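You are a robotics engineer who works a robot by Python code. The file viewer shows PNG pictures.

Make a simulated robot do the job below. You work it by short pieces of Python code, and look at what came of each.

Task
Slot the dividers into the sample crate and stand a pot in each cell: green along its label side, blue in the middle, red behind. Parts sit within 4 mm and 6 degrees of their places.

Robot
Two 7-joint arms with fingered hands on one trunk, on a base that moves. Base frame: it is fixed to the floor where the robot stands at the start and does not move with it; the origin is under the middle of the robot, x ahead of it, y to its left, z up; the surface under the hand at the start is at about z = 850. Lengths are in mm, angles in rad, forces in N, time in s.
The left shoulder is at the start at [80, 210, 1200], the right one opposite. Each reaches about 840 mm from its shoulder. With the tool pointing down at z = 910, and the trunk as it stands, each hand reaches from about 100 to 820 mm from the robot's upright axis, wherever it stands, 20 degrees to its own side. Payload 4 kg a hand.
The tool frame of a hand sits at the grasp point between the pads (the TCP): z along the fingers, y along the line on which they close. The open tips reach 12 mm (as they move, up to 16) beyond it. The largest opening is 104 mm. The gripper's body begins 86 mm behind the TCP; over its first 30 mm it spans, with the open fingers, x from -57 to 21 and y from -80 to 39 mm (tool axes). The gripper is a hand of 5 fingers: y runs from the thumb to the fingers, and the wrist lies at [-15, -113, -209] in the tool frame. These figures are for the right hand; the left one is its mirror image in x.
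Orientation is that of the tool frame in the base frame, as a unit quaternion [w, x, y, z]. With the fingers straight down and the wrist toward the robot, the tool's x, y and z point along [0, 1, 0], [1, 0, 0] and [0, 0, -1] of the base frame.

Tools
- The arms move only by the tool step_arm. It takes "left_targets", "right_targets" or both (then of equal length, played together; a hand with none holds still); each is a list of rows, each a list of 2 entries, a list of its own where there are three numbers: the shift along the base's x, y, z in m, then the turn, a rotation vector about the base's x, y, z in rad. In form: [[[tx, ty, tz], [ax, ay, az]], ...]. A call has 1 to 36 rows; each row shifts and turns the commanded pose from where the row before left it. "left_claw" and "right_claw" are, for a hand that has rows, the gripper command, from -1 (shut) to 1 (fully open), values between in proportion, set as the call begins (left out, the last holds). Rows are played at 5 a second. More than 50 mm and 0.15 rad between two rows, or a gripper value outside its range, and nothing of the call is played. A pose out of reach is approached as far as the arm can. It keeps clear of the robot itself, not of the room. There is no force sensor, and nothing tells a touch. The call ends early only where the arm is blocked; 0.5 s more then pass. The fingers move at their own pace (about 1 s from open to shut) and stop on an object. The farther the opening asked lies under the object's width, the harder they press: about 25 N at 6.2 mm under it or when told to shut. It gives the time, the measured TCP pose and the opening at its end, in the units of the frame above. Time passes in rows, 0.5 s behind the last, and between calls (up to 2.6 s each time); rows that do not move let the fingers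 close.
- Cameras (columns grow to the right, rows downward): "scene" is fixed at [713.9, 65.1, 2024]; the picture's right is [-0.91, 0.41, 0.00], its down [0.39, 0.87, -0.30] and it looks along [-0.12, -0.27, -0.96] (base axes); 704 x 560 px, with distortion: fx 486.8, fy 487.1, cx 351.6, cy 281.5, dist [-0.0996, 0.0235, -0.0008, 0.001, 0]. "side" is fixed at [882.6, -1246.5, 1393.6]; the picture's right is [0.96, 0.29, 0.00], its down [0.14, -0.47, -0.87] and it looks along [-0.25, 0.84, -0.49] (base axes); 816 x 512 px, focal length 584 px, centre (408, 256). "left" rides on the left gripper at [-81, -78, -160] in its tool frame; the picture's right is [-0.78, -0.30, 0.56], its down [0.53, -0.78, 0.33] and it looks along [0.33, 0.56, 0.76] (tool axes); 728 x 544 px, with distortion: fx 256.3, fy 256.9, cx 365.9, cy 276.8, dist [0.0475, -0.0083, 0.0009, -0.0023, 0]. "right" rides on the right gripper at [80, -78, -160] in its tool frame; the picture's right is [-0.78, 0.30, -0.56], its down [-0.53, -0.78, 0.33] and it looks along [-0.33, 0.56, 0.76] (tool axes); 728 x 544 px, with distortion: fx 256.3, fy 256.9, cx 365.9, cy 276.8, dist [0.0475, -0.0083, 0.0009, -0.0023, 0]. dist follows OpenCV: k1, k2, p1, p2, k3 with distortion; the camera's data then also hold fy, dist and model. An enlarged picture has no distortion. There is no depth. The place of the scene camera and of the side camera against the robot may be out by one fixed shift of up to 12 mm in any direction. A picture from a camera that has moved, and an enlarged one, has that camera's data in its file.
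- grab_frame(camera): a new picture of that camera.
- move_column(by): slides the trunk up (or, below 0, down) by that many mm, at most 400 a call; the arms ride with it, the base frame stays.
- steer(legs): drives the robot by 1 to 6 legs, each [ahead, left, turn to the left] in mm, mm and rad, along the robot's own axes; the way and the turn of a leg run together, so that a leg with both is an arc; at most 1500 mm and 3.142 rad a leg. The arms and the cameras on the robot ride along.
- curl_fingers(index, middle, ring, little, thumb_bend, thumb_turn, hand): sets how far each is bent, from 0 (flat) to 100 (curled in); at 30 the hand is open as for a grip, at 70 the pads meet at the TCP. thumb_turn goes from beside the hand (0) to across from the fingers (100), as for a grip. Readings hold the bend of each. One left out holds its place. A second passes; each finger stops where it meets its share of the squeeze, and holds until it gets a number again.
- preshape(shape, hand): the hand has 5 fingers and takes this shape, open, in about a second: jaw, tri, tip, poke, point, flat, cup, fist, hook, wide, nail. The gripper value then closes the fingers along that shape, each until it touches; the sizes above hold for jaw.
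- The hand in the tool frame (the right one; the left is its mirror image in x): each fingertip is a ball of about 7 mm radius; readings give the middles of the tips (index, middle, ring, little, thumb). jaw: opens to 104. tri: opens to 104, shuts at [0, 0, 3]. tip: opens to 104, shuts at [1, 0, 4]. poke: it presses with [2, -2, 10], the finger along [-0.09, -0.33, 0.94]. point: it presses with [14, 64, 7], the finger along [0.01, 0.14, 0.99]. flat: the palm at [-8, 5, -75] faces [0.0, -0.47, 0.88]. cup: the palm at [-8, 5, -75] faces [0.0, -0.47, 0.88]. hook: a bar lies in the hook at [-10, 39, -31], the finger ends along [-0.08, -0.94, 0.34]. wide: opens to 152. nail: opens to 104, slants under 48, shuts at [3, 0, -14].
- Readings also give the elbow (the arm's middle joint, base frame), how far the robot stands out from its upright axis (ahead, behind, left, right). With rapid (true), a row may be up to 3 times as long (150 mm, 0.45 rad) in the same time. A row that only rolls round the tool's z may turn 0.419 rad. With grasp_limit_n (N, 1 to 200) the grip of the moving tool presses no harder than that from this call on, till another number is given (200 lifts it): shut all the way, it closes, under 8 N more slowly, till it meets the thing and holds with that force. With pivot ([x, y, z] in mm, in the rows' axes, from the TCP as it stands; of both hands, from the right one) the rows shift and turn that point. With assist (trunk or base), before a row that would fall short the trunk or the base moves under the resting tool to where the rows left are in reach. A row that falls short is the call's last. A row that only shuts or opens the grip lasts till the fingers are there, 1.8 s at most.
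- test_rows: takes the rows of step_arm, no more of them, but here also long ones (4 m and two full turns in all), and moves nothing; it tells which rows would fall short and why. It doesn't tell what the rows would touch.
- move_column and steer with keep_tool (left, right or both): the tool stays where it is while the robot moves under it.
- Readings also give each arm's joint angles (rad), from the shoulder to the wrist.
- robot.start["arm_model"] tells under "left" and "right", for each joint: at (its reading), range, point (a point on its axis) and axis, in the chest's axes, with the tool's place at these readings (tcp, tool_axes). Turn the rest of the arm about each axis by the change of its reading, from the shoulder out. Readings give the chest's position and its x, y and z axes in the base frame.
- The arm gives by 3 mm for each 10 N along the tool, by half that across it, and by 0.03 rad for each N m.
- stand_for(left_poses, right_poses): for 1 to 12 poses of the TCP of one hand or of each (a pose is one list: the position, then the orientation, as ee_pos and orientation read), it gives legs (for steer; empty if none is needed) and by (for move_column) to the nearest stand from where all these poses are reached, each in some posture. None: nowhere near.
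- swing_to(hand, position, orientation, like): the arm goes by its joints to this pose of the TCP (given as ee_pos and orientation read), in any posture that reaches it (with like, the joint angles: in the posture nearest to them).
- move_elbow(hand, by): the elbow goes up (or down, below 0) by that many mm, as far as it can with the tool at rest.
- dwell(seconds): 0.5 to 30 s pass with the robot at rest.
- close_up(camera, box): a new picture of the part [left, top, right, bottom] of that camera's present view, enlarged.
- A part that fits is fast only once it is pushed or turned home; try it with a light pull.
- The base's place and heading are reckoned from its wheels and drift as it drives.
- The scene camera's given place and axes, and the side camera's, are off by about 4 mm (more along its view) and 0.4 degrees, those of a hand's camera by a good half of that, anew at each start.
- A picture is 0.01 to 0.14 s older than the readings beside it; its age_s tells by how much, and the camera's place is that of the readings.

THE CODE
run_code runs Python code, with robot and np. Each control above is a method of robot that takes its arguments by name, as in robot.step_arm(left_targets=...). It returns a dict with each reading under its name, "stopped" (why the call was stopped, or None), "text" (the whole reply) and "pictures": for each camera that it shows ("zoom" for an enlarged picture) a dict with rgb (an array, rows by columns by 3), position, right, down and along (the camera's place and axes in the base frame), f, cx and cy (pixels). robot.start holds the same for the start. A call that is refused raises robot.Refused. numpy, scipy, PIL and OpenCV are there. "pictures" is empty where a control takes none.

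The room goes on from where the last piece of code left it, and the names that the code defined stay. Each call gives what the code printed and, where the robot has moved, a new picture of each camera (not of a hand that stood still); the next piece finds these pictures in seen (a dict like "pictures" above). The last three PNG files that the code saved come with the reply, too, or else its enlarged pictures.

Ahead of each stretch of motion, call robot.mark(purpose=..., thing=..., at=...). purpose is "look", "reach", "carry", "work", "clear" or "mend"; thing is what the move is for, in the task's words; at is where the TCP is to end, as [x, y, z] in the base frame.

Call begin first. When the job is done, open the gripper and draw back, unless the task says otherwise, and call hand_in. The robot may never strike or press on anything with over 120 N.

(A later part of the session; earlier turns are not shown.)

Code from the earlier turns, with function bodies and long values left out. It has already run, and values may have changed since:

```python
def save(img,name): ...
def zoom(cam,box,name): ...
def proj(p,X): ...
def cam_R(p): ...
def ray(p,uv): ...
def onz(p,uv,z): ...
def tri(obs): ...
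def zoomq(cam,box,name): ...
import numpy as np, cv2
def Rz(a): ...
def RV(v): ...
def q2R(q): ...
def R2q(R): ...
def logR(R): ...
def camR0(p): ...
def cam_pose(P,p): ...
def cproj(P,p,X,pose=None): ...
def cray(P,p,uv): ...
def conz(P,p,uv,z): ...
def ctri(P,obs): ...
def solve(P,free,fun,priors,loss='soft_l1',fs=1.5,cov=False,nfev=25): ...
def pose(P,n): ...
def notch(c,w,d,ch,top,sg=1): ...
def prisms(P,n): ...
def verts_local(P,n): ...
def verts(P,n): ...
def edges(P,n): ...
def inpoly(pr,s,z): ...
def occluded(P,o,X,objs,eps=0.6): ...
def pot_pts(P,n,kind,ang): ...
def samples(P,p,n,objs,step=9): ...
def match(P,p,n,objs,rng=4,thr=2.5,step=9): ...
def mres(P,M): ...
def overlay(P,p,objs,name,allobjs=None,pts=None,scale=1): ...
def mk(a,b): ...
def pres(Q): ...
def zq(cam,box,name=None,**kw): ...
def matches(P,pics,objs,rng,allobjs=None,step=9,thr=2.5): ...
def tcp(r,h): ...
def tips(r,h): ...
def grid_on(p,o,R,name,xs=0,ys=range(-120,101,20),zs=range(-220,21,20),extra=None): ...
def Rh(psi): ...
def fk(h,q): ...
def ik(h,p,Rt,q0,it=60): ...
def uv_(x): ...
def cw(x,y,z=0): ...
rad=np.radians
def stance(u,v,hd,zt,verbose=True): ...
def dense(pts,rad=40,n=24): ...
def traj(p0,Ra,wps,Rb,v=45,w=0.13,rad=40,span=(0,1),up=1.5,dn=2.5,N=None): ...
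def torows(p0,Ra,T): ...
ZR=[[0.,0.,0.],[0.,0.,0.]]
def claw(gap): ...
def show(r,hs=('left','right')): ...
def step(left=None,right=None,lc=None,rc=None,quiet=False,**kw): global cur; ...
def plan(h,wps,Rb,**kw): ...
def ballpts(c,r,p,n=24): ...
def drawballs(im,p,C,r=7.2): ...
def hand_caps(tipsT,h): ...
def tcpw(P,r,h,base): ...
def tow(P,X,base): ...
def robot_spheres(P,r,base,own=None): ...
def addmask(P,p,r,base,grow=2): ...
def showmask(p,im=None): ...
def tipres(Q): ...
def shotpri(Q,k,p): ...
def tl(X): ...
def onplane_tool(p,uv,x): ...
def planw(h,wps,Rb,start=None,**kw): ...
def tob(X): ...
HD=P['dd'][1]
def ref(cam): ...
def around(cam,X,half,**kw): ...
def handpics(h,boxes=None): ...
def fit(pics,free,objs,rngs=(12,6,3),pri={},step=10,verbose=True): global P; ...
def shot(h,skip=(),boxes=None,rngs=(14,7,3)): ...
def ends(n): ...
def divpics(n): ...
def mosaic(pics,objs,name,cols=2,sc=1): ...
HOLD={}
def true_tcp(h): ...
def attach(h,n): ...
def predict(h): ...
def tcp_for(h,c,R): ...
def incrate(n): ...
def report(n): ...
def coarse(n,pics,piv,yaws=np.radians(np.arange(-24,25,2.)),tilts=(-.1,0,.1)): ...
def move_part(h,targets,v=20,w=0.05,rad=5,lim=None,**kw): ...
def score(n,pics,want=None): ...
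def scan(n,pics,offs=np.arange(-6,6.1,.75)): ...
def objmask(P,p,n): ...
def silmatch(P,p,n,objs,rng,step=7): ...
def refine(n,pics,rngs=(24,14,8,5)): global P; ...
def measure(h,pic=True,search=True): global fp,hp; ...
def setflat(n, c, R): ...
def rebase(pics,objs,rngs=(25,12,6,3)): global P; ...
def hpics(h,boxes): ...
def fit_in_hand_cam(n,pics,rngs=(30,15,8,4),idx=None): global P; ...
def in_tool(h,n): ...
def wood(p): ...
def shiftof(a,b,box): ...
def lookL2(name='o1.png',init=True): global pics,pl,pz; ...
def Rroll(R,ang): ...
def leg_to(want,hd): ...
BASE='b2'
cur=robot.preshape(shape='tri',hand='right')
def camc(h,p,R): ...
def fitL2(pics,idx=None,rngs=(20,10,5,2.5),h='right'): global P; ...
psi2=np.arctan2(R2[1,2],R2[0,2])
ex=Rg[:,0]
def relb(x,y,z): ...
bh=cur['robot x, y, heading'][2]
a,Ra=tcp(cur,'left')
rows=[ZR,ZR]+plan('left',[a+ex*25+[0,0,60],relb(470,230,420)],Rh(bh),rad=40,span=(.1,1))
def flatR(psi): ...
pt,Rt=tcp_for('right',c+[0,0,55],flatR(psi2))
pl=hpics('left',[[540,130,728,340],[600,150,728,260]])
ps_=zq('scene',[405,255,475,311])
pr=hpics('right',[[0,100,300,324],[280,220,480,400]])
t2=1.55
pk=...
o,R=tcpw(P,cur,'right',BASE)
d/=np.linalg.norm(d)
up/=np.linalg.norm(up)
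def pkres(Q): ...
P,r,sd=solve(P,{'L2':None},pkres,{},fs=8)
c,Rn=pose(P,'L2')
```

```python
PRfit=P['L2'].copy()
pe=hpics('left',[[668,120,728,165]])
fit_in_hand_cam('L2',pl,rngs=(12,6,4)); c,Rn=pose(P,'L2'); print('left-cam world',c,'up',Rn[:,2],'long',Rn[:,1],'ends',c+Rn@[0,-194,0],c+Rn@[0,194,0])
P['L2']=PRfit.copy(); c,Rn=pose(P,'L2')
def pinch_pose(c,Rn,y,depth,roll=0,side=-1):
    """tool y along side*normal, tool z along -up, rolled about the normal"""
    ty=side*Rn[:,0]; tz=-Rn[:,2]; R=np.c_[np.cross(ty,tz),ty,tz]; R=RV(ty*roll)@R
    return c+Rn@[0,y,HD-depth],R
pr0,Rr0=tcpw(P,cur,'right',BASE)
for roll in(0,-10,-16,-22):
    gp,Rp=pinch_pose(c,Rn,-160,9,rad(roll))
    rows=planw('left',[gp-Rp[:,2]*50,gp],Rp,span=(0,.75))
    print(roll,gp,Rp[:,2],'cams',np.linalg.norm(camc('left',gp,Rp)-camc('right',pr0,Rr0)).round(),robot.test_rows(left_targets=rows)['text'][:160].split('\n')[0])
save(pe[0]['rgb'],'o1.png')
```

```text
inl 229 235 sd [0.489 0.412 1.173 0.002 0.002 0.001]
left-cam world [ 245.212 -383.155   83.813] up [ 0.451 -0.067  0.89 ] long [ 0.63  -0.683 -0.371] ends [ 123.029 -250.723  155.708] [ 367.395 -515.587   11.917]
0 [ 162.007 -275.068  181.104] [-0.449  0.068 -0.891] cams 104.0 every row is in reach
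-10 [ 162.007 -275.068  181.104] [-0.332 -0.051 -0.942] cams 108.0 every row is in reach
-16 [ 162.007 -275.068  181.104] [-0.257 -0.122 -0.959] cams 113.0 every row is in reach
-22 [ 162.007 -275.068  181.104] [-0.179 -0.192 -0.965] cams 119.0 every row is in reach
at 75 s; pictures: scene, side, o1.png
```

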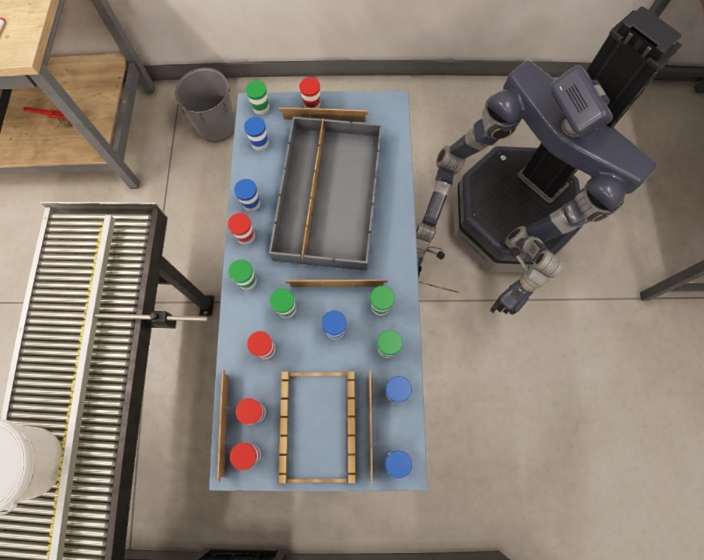

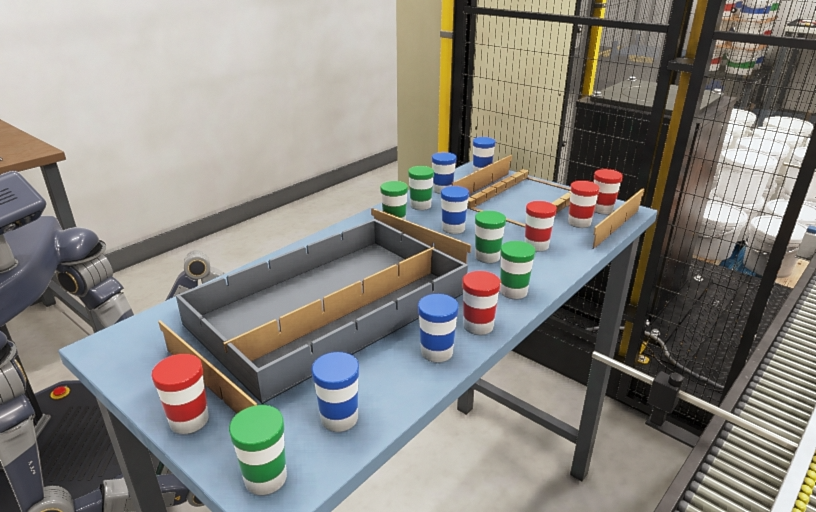

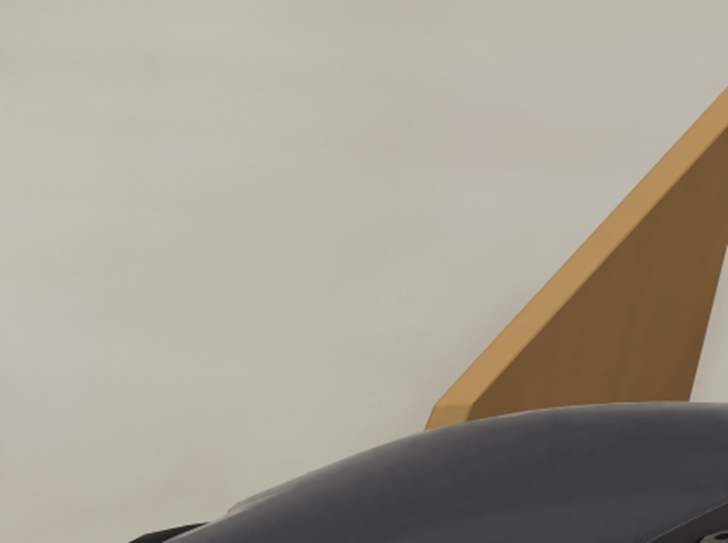

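```python
gp,Rp=pinch_pose(c,Rn,-160,9,0)
robot.mark(purpose='mend',thing='fallen long divider',at=tob(gp))
cur=robot.preshape(shape='tri',hand='left')
step(left=planw('left',[gp-Rp[:,2]*45],Rp),lc=claw(24)); print(cur['left_fingertips'],cur['right_fingertips'])
pr=hpics('right',[[0,100,300,324],[280,220,480,400]]); predict('right'); fit_in_hand_cam('L2',pr,rngs=(30,15,8,4)); in_tool('right','L2'); attach('right','L2'); PRfit=P['L2'].copy()
pl=hpics('left',[[290,230,510,410],[440,110,728,330]]); fit_in_hand_cam('L2',pl,rngs=(30,15,8,4)); in_tool('left','L2')
mosaic([pr[0],pr[1],pl[0],pl[1]],['L2'],'o1.png',sc=.75)
```

```text
t 78.3 stopped None
  left [ 186.8 -265.2  221. ] psi 49.49 z axis [-0.45   0.067 -0.89 ] gap 23.3 elbow [-97.2, -336.8, 398.8] q [-0.79  0.76  0.48  0.95 -0.84 -1.66  0.71]
[[-8.4, 19.3, 4.0], [8.4, 18.4, 4.7], [24.8, -7.5, -54.3], [36.6, -7.8, -61.9], [-0.6, -19.9, 3.4]] [[8.1, 5.7, 2.9], [-8.8, 8.0, 3.5], [-25.6, -3.8, -66.2], [-37.7, -4.8, -71.3], [0.8, -7.3, 1.8]]
inl 194 305 sd [0.049 0.145 0.103 0.002 0.002 0.002]
L2 middle in tool [  7.594   5.085 -28.052] normal [-0.382 -0.831 -0.404] long [-0.921  0.379  0.091] up [ 0.078  0.407 -0.91 ]
in hand [ 5.672 -4.959 -5.562] top [  9.517  15.129 -50.543] up [ 0.078  0.407 -0.91 ]
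inl 235 303 sd [0.243 0.284 0.495 0.006 0.001 0.001]
L2 middle in tool [-161.426   -1.944   60.055] normal [-0.032 -0.999  0.038] long [-0.999  0.031 -0.011] up [ 0.01  -0.038 -0.999]
at 78 s; pictures: scene, right, left, side, o1.png
```

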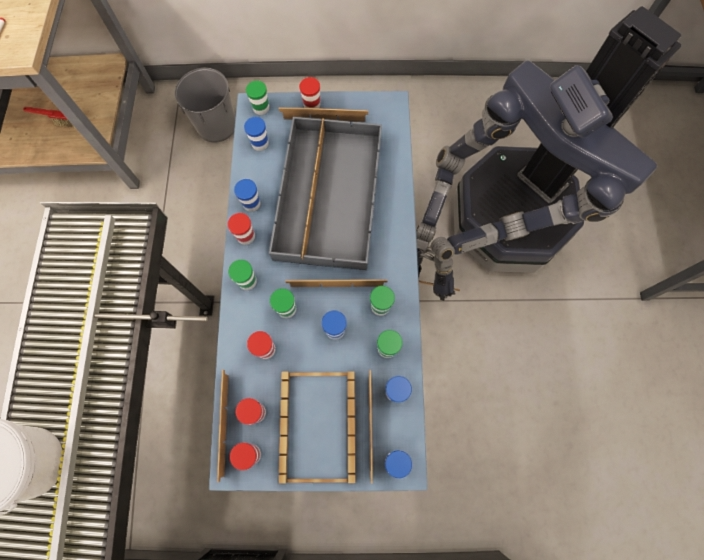

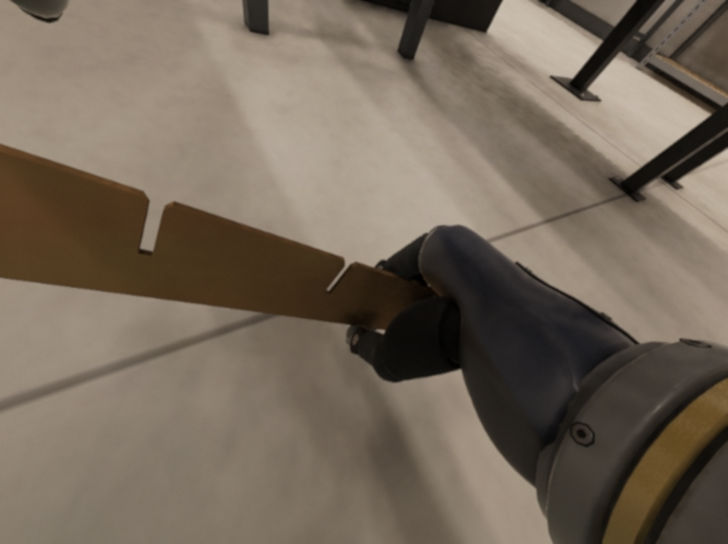

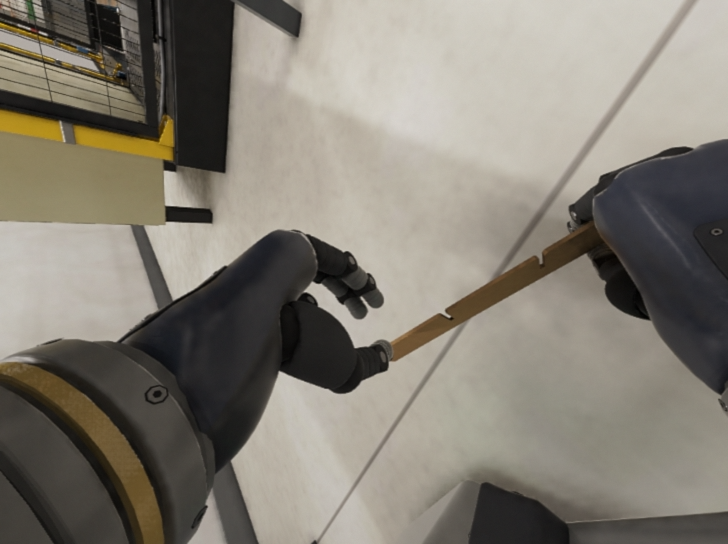

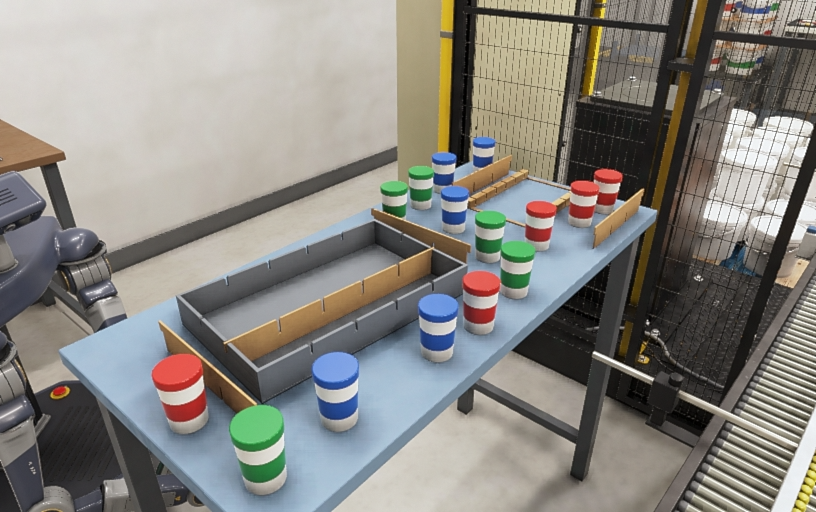

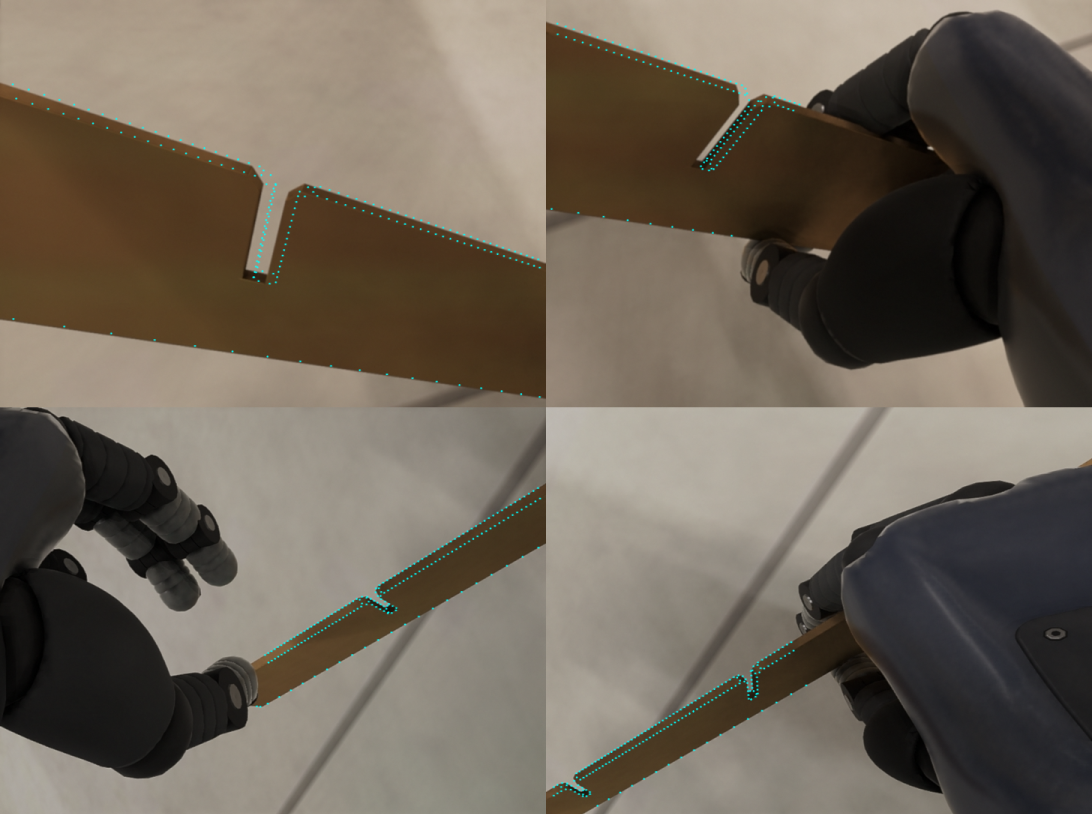

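```python
cl,Rl_=pose(P,'L2'); gA,RA=pinch_pose(cl,Rl_,-160,9,0)
P['L2']=PRfit.copy(); c,Rn=pose(P,'L2'); gB,RB=pinch_pose(c,Rn,-160,9,0); print(gA,gB,RA.T@(gB-gA))
gp=(2*gA+gB)/3+RA[:,1]*0.8; Rp=RA
step(left=planw('left',[gp-Rp[:,2]*22,gp],Rp,v=16,rad=10,span=(0,.55)))
pr=hpics('right',[[0,60,300,284],[280,220,480,400]]); predict('right'); fit_in_hand_cam('L2',pr,rngs=(30,15,8,4)); in_tool('right','L2'); attach('right','L2'); PRfit=P['L2'].copy()
def topedge(h):
    o,R=tcpw(P,cur,h,BASE); c,Rn=pose(P,'L2'); a=R.T@(c+Rn@[0,0,HD]-o); d=R.T@Rn[:,1]; print(h,'top edge at x=0:',a-d*a[0]/d[0],'local y',-a[0]/d[0],'up',R.T@Rn[:,2],'long',d)
topedge('left')
pl=hpics('left',[[290,230,510,410],[440,110,728,330]]); fit_in_hand_cam('L2',pl,rngs=(15,8,4)); topedge('left')
mosaic([pr[0],pl[0]],['L2'],'o1.png')
```

```text
[ 158.03  -281.922  181.442] [ 156.53  -280.983  181.9  ] [ 1.772 -0.331  0.3  ]
t 79.7 stopped None
  left [ 162.8 -269.4  180.3] psi 50.21 z axis [-0.424  0.087 -0.901] gap 23.3 elbow [-130.5, -333.5, 376.2] q [-0.84  0.64  0.48  1.   -0.83 -1.61  0.81]
inl 173 269 sd [0.063 0.166 0.107 0.003 0.002 0.003]
L2 middle in tool [  7.883   5.5   -27.736] normal [-0.391 -0.824 -0.41 ] long [-0.918  0.382  0.108] up [ 0.067  0.418 -0.906]
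in hand [ 6.224 -4.839 -5.359] top [  9.542  15.838 -50.114] up [ 0.067  0.418 -0.906]
left top edge at x=0: [  0.     -1.341 -11.618] local y -157.22440863575096 up [-0.014  0.004 -1.   ] long [-1.     0.019  0.014]
inl 252 308 sd [0.154 0.297 0.396 0.006 0.002 0.002]
left top edge at x=0: [  0.      0.417 -10.844] local y -158.27017676153915 up [-0.006  0.001 -1.   ] long [-1.     0.005  0.006]
at 80 s; pictures: scene, left, side, o1.png
```

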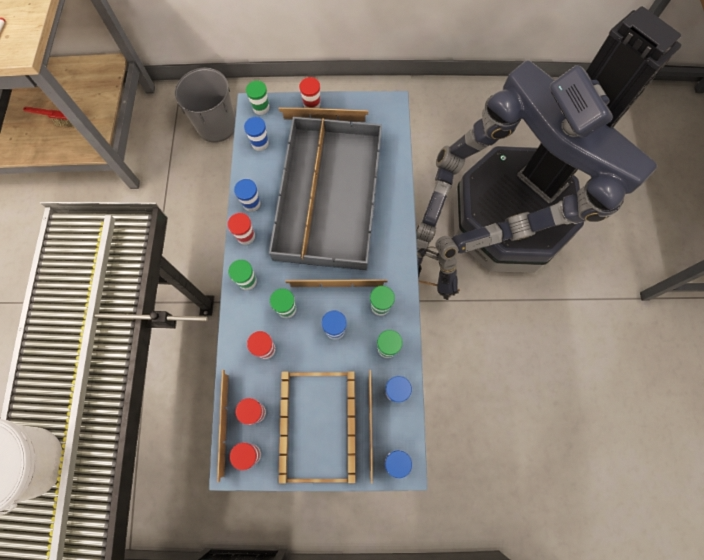

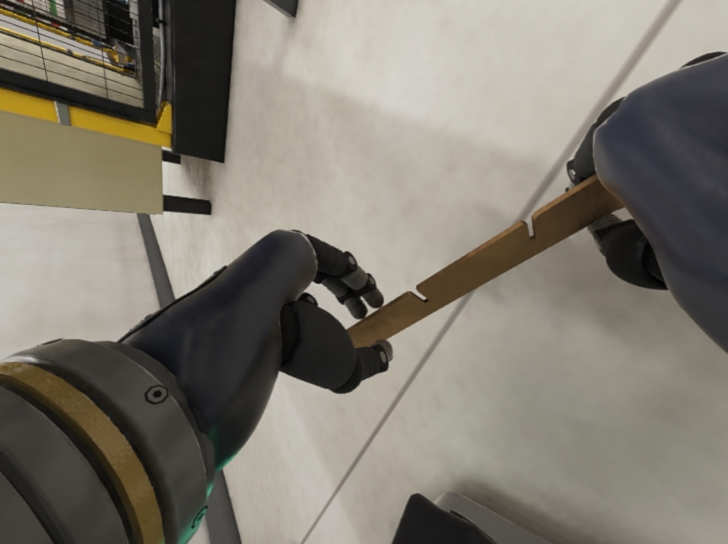

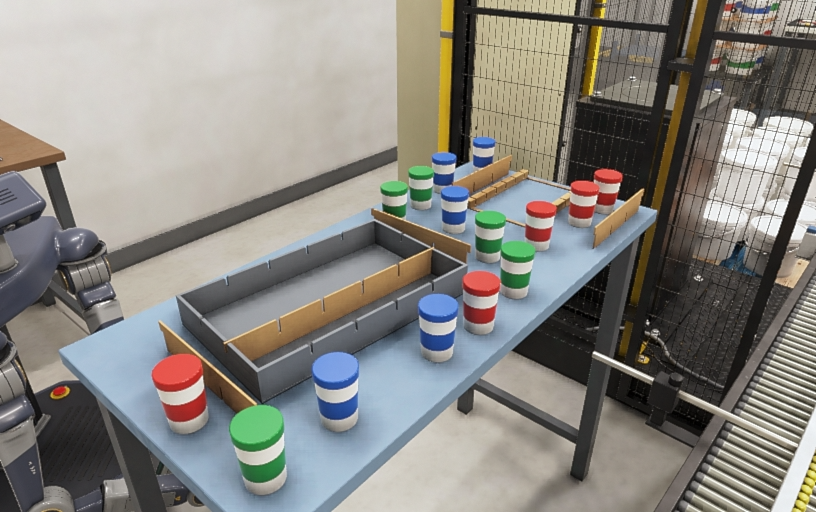

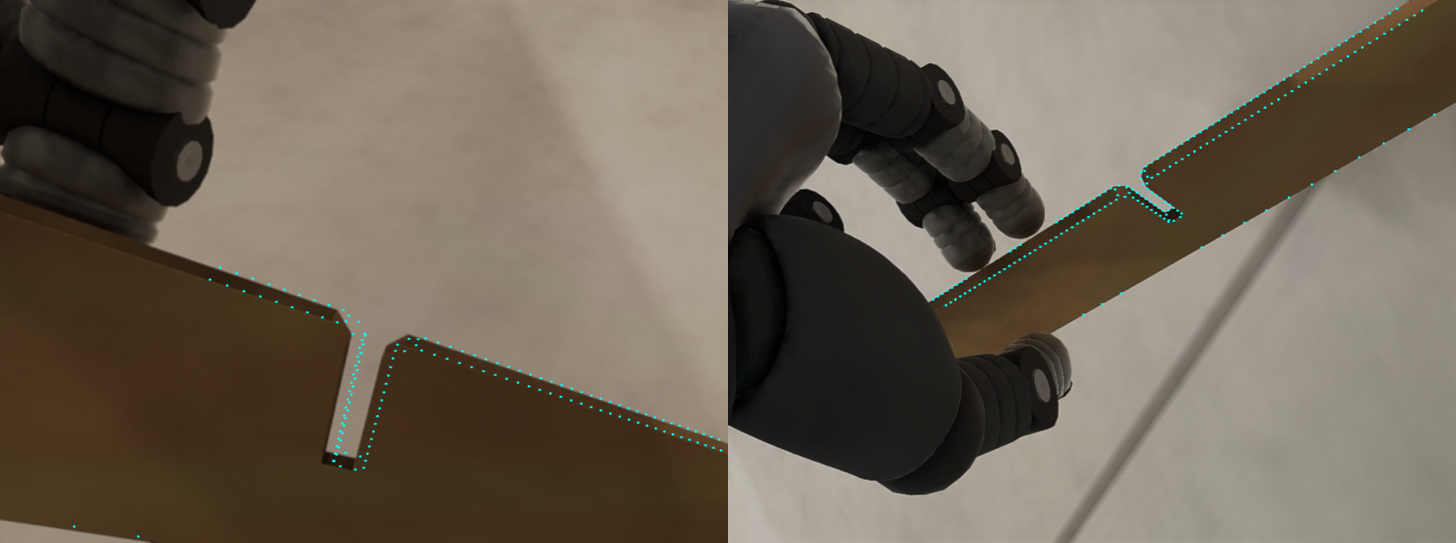

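```python
step(left=[ZR,ZR],lc=-1,grasp_limit_n=7); print(cur['left_fingertips'],cur['left_bend'])
pl=hpics('left',[[290,230,510,410],[440,110,728,330]]); fit_in_hand_cam('L2',pl,rngs=(15,8,4)); topedge('left'); attach('left','L2')
step(right=[ZR,ZR],rc=claw(66)); print(cur['right_fingertips'],cur['left_fingertips'])
HOLD.pop('right',None)
pl=hpics('left',[[290,230,510,410],[440,110,728,330]]); pr=hpics('right',[[0,60,300,284],[280,220,480,400]])
fit_in_hand_cam('L2',pl+pr,rngs=(40,20,10,5)); topedge('left'); attach('left','L2'); in_tool('right','L2')
c,Rn=pose(P,'L2'); print('ends',c+Rn@[0,-194,0],c+Rn@[0,194,0],'up',Rn[:,2])
mosaic(pr+pl,['L2'],'o1.png',sc=.75)
```

```text
t 81.2 stopped None
  left [ 163.  -269.5  180.4] psi 50.21 z axis [-0.424  0.087 -0.901] gap 0.5 elbow [-128.9, -330.0, 379.2] q [-0.84  0.64  0.48  1.   -0.83 -1.61  0.81]
[[-8.3, 6.0, 3.5], [8.2, 5.2, 3.7], [24.9, -7.2, -57.6], [36.2, -8.0, -65.0], [-0.5, -7.4, 3.0]] [70.0, 71.0, 97.0, 98.0, 69.0, 100.0]
inl 232 281 sd [0.173 0.301 0.401 0.006 0.002 0.002]
left top edge at x=0: [  0.     -2.127 -11.147] local y -157.84960678823612 up [-0.004 -0.002 -1.   ] long [-1.     0.018  0.004]
in hand [-157.613    0.813   38.929] top [-157.822    0.731  -10.483] up [-0.004 -0.002 -1.   ]
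t 83.1 stopped None
  right [ 255.6 -369.7   78.9] psi 20.14 z axis [-0.073  0.327 -0.942] gap 67.3 elbow [-33.1, -700.5, 349.9] q [ 0.69  0.4  -1.3   1.08  0.37 -0.47  0.56]
[[9.3, 38.2, 4.3], [-8.1, 40.7, 3.9], [-24.8, -6.7, -56.1], [-36.1, -8.7, -62.3], [-0.3, -41.1, 3.2]] [[-8.3, 6.2, 3.8], [8.2, 5.2, 3.7], [24.3, -3.5, -66.0], [37.0, -5.7, -71.4], [-0.5, -7.4, 3.0]]
inl 419 611 sd [0.041 0.066 0.062 0.001 0.001 0.001]
left top edge at x=0: [  0.     -0.857 -10.454] local y -156.99791219731728 up [-0.026  0.087 -0.996] long [-0.998  0.049  0.031]
in hand [-155.432    2.503   43.579] top [-156.736    6.822   -5.627] up [-0.026  0.087 -0.996]
L2 middle in tool [  9.542   6.503 -23.129] normal [-0.413 -0.774 -0.479] long [-0.906  0.4    0.136] up [ 0.086  0.491 -0.867]
ends [ 113.406 -259.405  162.283] [ 373.886 -498.911    3.127] up [ 0.494 -0.039  0.868]
at 83 s; pictures: scene, right, left, side, o1.png
```

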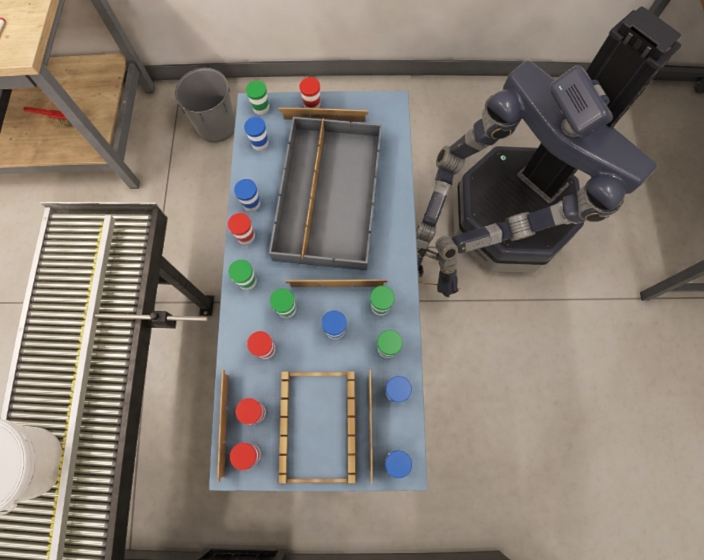

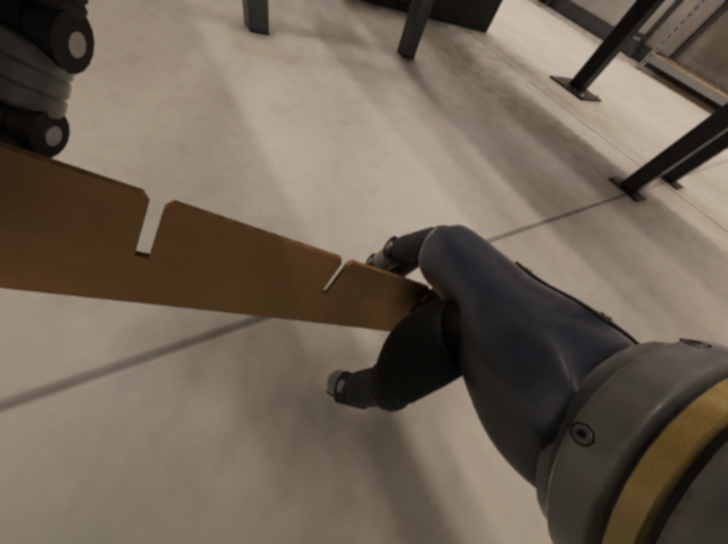

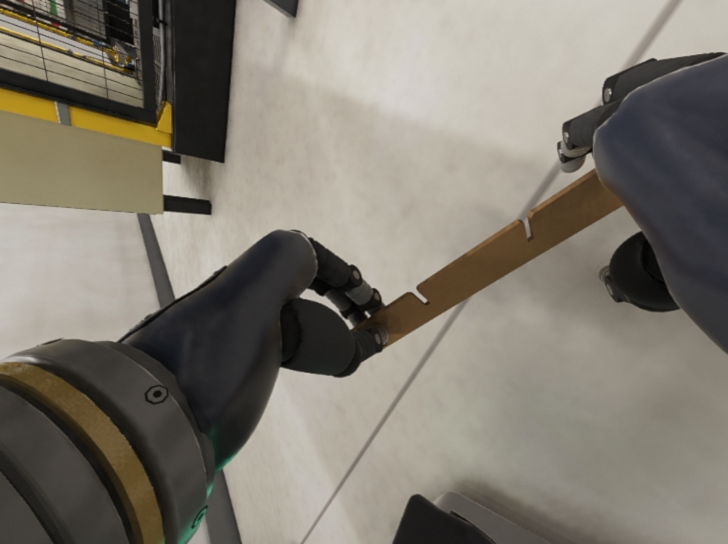

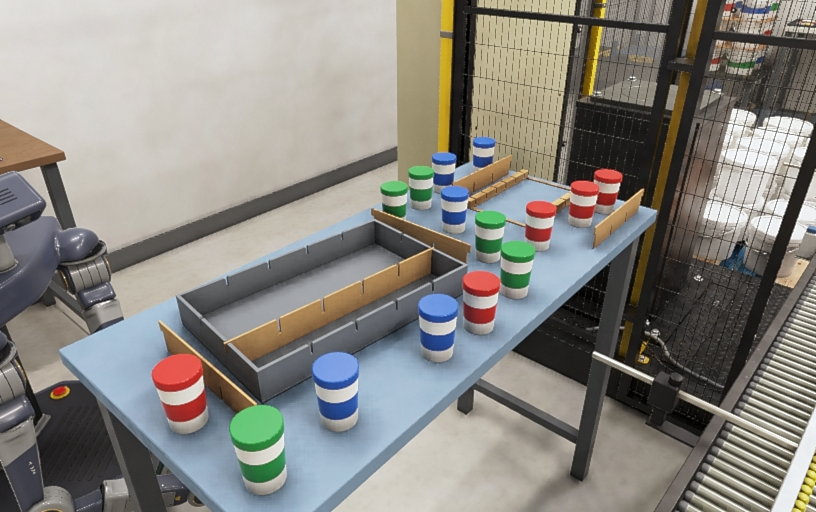

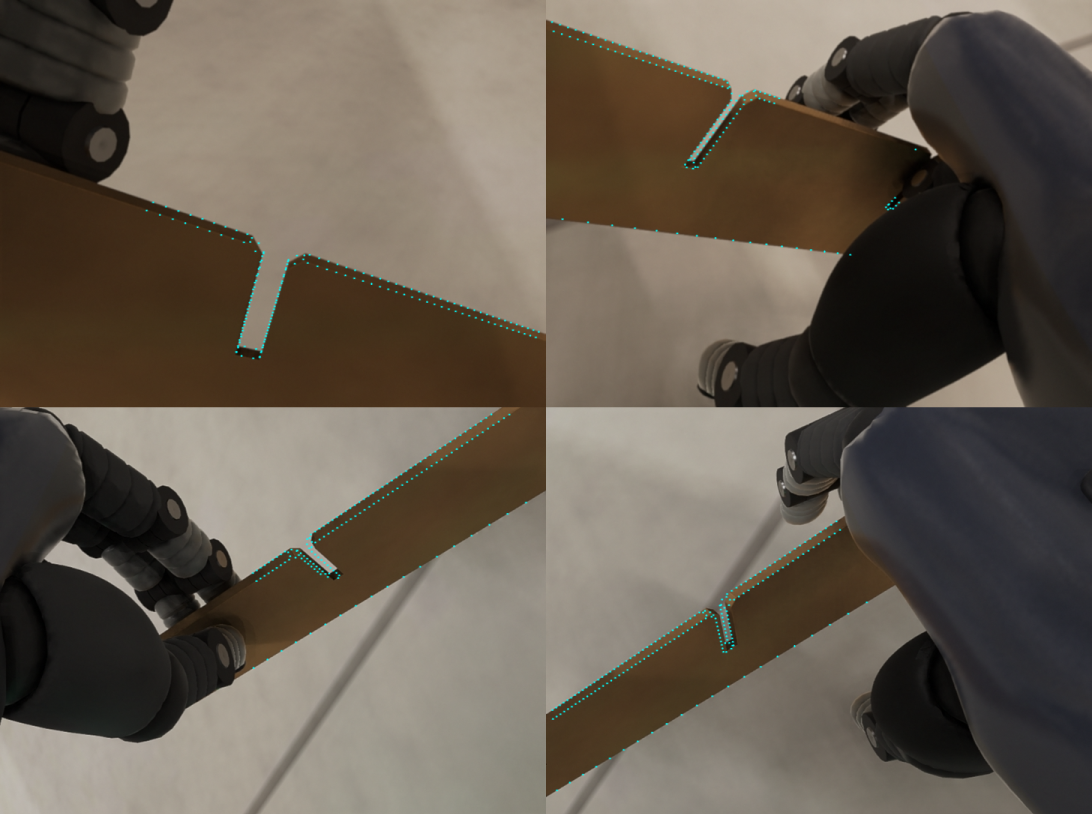

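```python
a,Ra=tcpw(P,cur,'right',BASE); c,Rn=pose(P,'L2')
far=c+Rn@[0,194.2,0]; psi3=rad(41); Rs=Rz(psi3+np.pi)   # standing pose: local x toward the robot, local y toward the far end
cs=far-Rs@[0,194.2,0]; cs[2]=2.5; print(Rs[:,1],cs)
g_r,R_r=pinch_pose(cs,Rs,150,9,0)
w1=a+Rn[:,2]*78+Rn[:,0]*7+Rn[:,1]*10; w2=g_r+[0,0,95]
T=traj(a,Ra,[w1,w2],R_r,v=26,w=0.1,rad=22,span=(.45,1))
pl0,Rl0=tcpw(P,cur,'left',BASE); print([int(np.linalg.norm(camc('left',pl0,Rl0)-camc('right',*b))) for b in T])
def clear_plate(h,T,n='L2',tipsT=None):
    s=hand_caps(cur[h+'_fingertips'] if tipsT is None else tipsT,h); c,Rn=pose(P,n); out=[]
    for p,R in T:
        x=(s[:,:3]@R.T+p-c)@Rn; d=np.maximum(np.abs(x-[0,0,HD/2])-[1.5,P['ld' if n[0]=='L' else 'sd'][0],HD/2],0); out.append(round(float((np.linalg.norm(d,axis=1)-s[:,3]).min()),1))
    return out
print(clear_plate('right',[(a,Ra)]+T))
rows=planw('right',[w1,w2],R_r,v=26,w=0.1,rad=22,span=(.45,1)); print(robot.test_rows(right_targets=rows+[[[0,0,-.0475],[0,0,0]]]*2)['text'][:200])
step(right=rows)
pl=hpics('left',[[290,230,510,410],[440,110,728,330]]); fit_in_hand_cam('L2',pl,rngs=(30,15,8,4)); topedge('left'); attach('left','L2')
c,Rn=pose(P,'L2'); print('ends',c+Rn@[0,-194,0],c+Rn@[0,194,0],'up',Rn[:,2])
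mosaic(pl,['L2'],'o1.png',sc=.75)
```

```text
[ 0.656 -0.755  0.   ] [ 246.614 -352.47     2.5  ]
[92, 72, 52, 35, 28, 26, 28, 33, 40, 43]
[-3.3, -2.2, 16.8, 23.8, 28.9, 36.6, 43.4, 48.9, 49.9, 51.0, 51.7]
every row is in reach
right fingertips at the last pose, as now bent (base frame): [[373.0, -419.0, 39.0], [385.0, -432.0, 39.0], [361.0, -475.0, 99.0], [367.0, -484.0, 105.0], [319.0, -479.0, 40.0]]
t 85.5 stopped None
  right [ 348.7 -451.9  138.5] psi 41.48 z axis [-0.002 -0.005 -1.   ] gap 67.3 elbow [63.7, -736.7, 420.4] q [ 0.71  0.81 -1.44  1.03  0.85 -0.65 -0.02]
inl 356 416 sd [0.045 0.045 0.1   0.002 0.001 0.001]
left top edge at x=0: [  0.     -1.518 -10.905] local y -158.2085524689152 up [-0.03   0.067 -0.997] long [-0.998  0.05   0.033]
in hand [-156.456    3.014   43.614] top [-157.928    6.316   -5.666] up [-0.03   0.067 -0.997]
ends [ 114.515 -259.937  162.191] [ 374.726 -499.157    2.166] up [ 0.484 -0.057  0.873]
at 85 s; pictures: scene, right, side, o1.png
```

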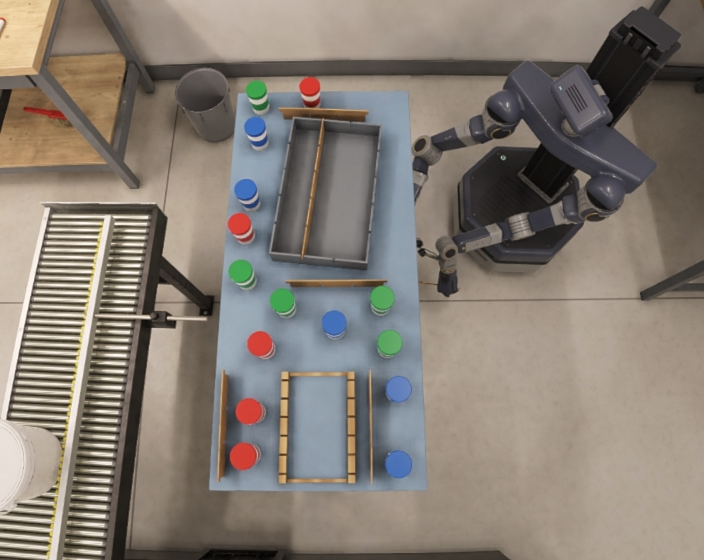

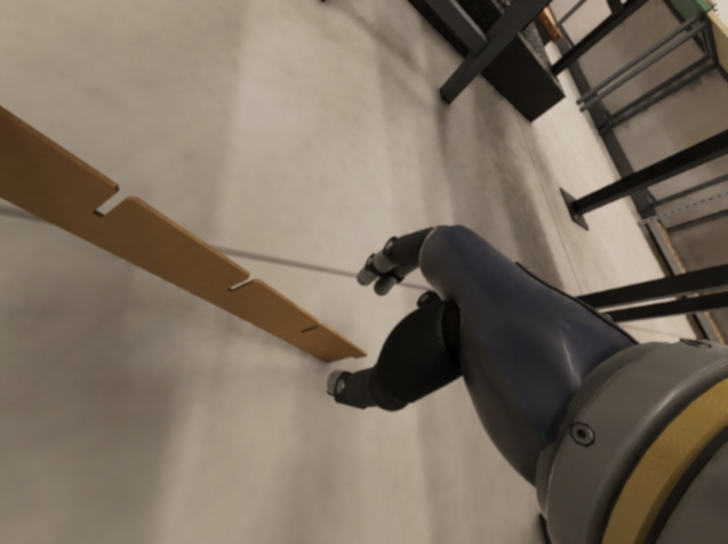

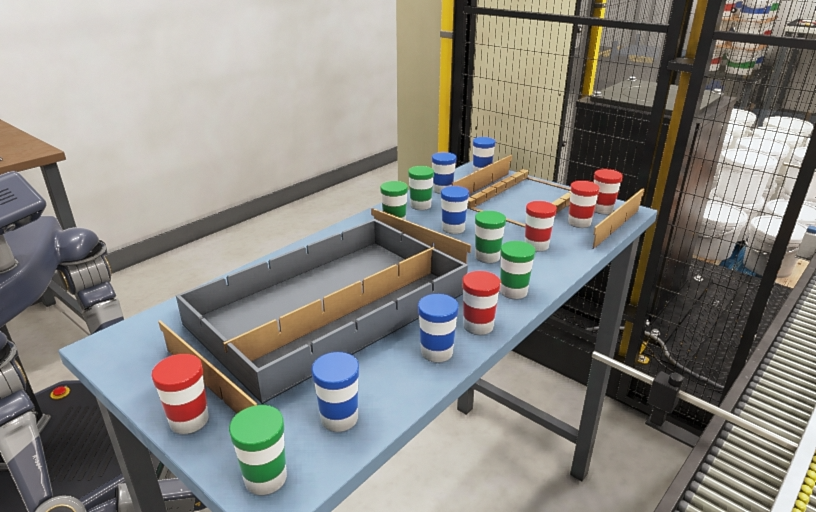

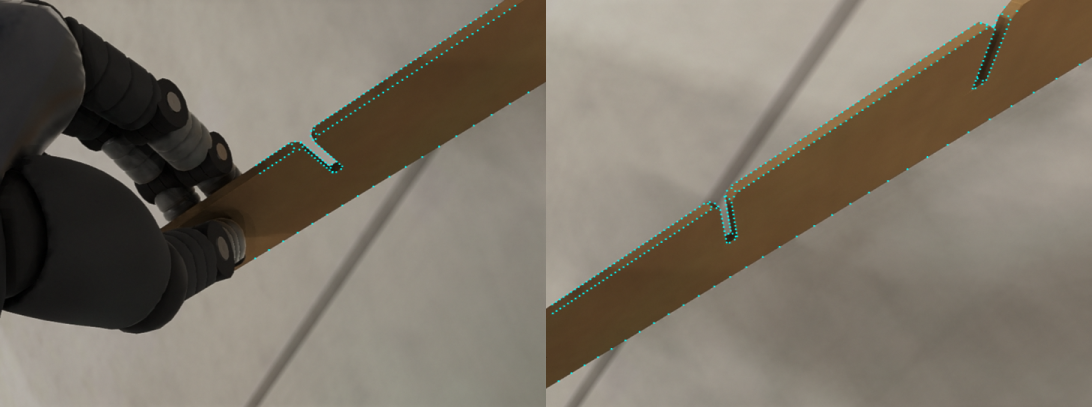

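```python
show(cur,['left'])
c,Rn=pose(P,'L2'); far=c+Rn@[0,194.2,0]; a,Ra=tcpw(P,cur,'left',BASE); loc=Rn.T@(a-far); print(loc)
Rs=Rz(psi3+np.pi)@RV([-0.004,0,0]); print(Rs[:,1])
rv=logR(Rs@Rn.T); _,Rend=pinch_pose(far,Rz(psi3+np.pi),0,0); rv2=logR(Rend@Ra.T)
N=11; t=np.linspace(0,1,N+1)[1:]; s=t*t*(3-2*t)
T=[(far+RV(rv*x)@Rn@loc,RV(rv2*x)@Ra) for x in s]
pr0,Rr0=tcpw(P,cur,'right',BASE); dist=[int(np.linalg.norm(camc('left',*b)-camc('right',pr0,Rr0))) for b in [(a,Ra)]+T]; print(dist, T[-1][0])
def rows_w(p,R,T):
    Rb_=RV(P[BASE][3:]).T; return torows(Rb_@p,Rb_@R,[(Rb_@x,Rb_@y) for x,y in T])
rows=rows_w(a,Ra,T); tr=robot.test_rows(left_targets=rows)['text']; print(tr[:200])
if min(dist)>=dist[0] and tr.startswith('every'):
    step(left=rows); print(cur['left_fingertips'])
    setflat('L2',far-Rs@[0,194.2,0],Rs)
    pl=hpics('left',[[290,230,510,410],[440,110,728,330]]); fit_in_hand_cam('L2',pl,rngs=(40,20,10,5)); topedge('left'); attach('left','L2')
    c,Rn=pose(P,'L2'); print('ends',c+Rn@[0,-194,0],c+Rn@[0,194,0],'up',Rn[:,2]); PL=P['L2'].copy()
    pr=hpics('right',[[20,100,300,310],[220,240,420,400]]); fit_in_hand_cam('L2',pr,rngs=(20,10,5)); topedge('right')
    mosaic(pl+pr,['L2'],'o1.png',sc=.75)
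```

```text
t 85.5 stopped None
  left [ 162.9 -269.4  180.4] psi 50.21 z axis [-0.424  0.087 -0.901] gap 0.1 elbow [-129.8, -331.6, 379.5] q [-0.84  0.64  0.48  1.   -0.83 -1.61  0.81]
[  -2.224 -351.972   38.638]
[ 0.656 -0.755 -0.004]
[42, 42, 45, 53, 66, 83, 103, 122, 140, 154, 163, 167] [ 145.728 -232.303   42.129]
every row is in reach
left fingertips at the last pose, as now bent (base frame): [[160.0, -220.0, 39.0], [147.0, -208.0, 39.0], [129.0, -201.0, 109.0], [120.0, -194.0, 114.0], [143.0, -223.0, 40.0]]
t 87.9 stopped None
  left [ 149.2 -218.3   42.5] psi 41.33 z axis [ 0.004 -0.002 -1.   ] gap 0.1 elbow [-236.7, -271.2, 331.9] q [-0.87  0.2   0.55  1.07 -0.7  -0.83  1.07]
[[-9.0, 4.6, 4.5], [8.2, 5.2, 3.7], [24.3, -3.5, -66.0], [37.0, -5.7, -71.4], [-0.5, -7.4, 3.0]]
inl 383 421 sd [0.058 0.048 0.083 0.002 0.001 0.001]
left top edge at x=0: [  0.     -1.409 -11.234] local y -158.72122711071734 up [-0.01   0.08  -0.997] long [-1.     0.007  0.011]
in hand [-158.197   -4.196   39.755] top [-158.707   -0.246   -9.496] up [-0.01   0.08  -0.997]
ends [ 117.501 -208.454    4.73 ] [ 375.325 -498.39     1.9  ] up [0.063 0.047 0.997]
inl 412 443 sd [0.08  0.065 0.238 0.002 0.001 0.001]
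right top edge at x=0: [ 0.     7.448 87.233] local y 148.42388003363268 up [-0.014  0.068 -0.998] long [-1.     0.006  0.015]
at 88 s; pictures: scene, left, side, o1.png
```

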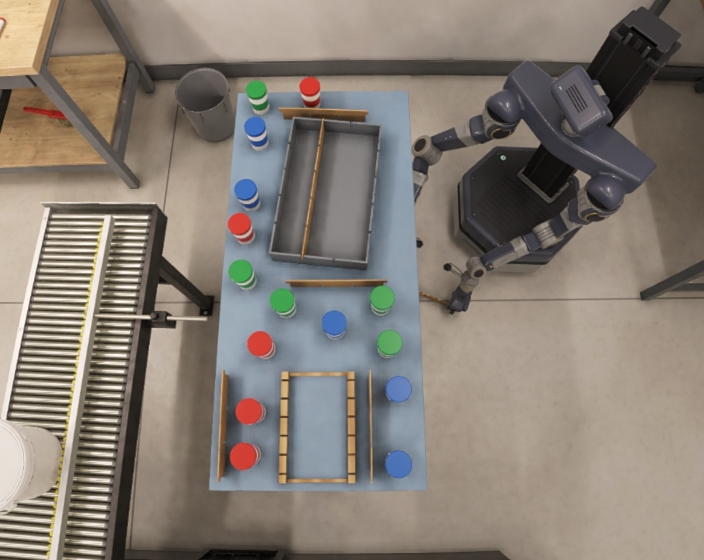

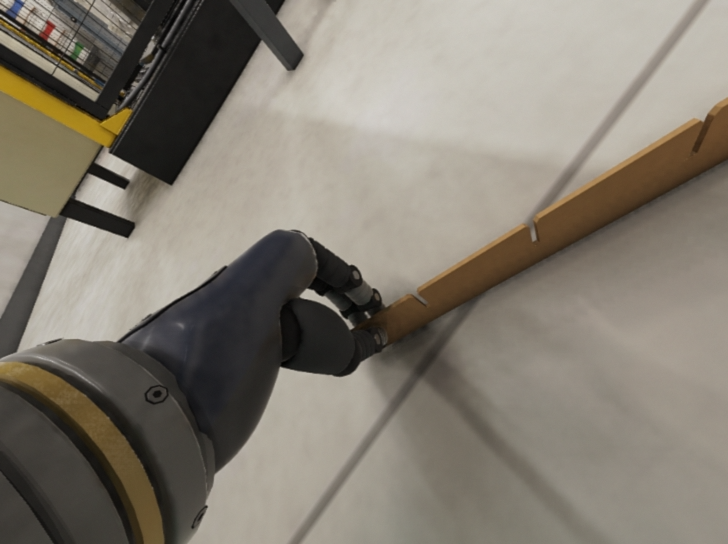

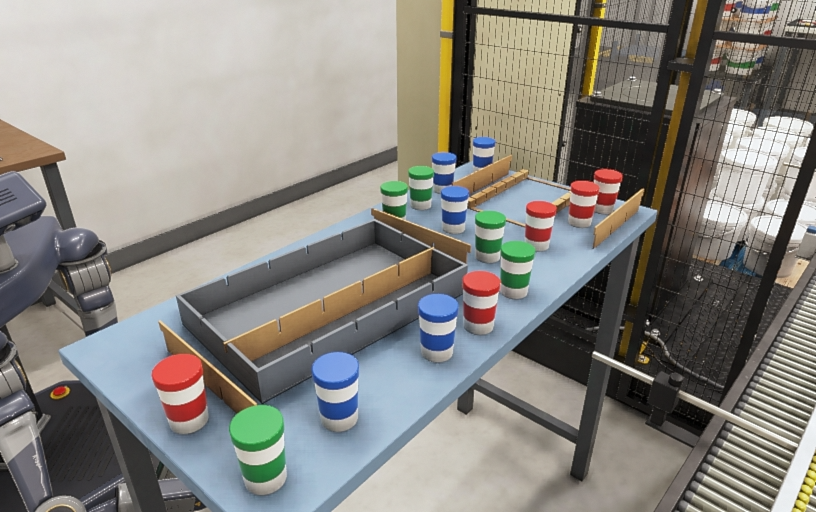

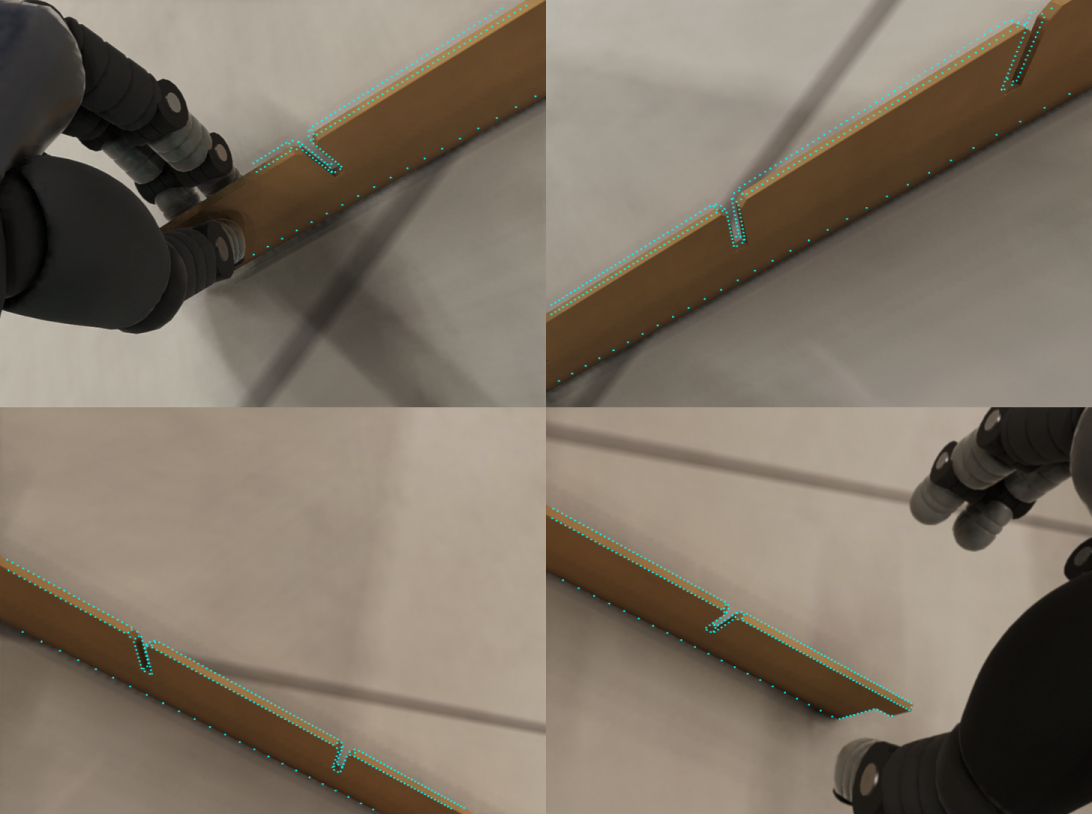

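```python
c,Rn=pose(P,'L2'); hd=np.arctan2(-Rn[1,1],-Rn[0,1])-np.pi/2; print(np.degrees(hd))
R_r=Rh(hd); g_r=c+Rn@[0,156,HD-14]-R_r@[0,-1.0,3.2]
step(right=planw('right',[g_r+[0,0,35],g_r],R_r,v=26,rad=15,span=(0,.6),dn=3),rc=claw(24))
pr=hpics('right',[[20,60,320,284],[240,230,440,390]]); fit_in_hand_cam('L2',pr,rngs=(20,10,5)); topedge('right')
mosaic(pr,['L2'],'o1.png',sc=.75)
```

```text
41.732701282835755
t 89.6 stopped None
  right [ 359.  -452.3   40.8] psi 41.48 z axis [ 0.  0. -1.] gap 25.3 elbow [64.0, -681.4, 403.1] q [ 0.43  0.75 -1.3   0.51  1.26 -0.37 -0.51]
inl 362 408 sd [0.199 0.067 0.363 0.004 0.001 0.002]
right top edge at x=0: [  0.     -0.826 -11.036] local y 157.61272333067674 up [-0.01   0.075 -0.997] long [-1.     0.006  0.011]
at 90 s; pictures: scene, right, side, o1.png
```

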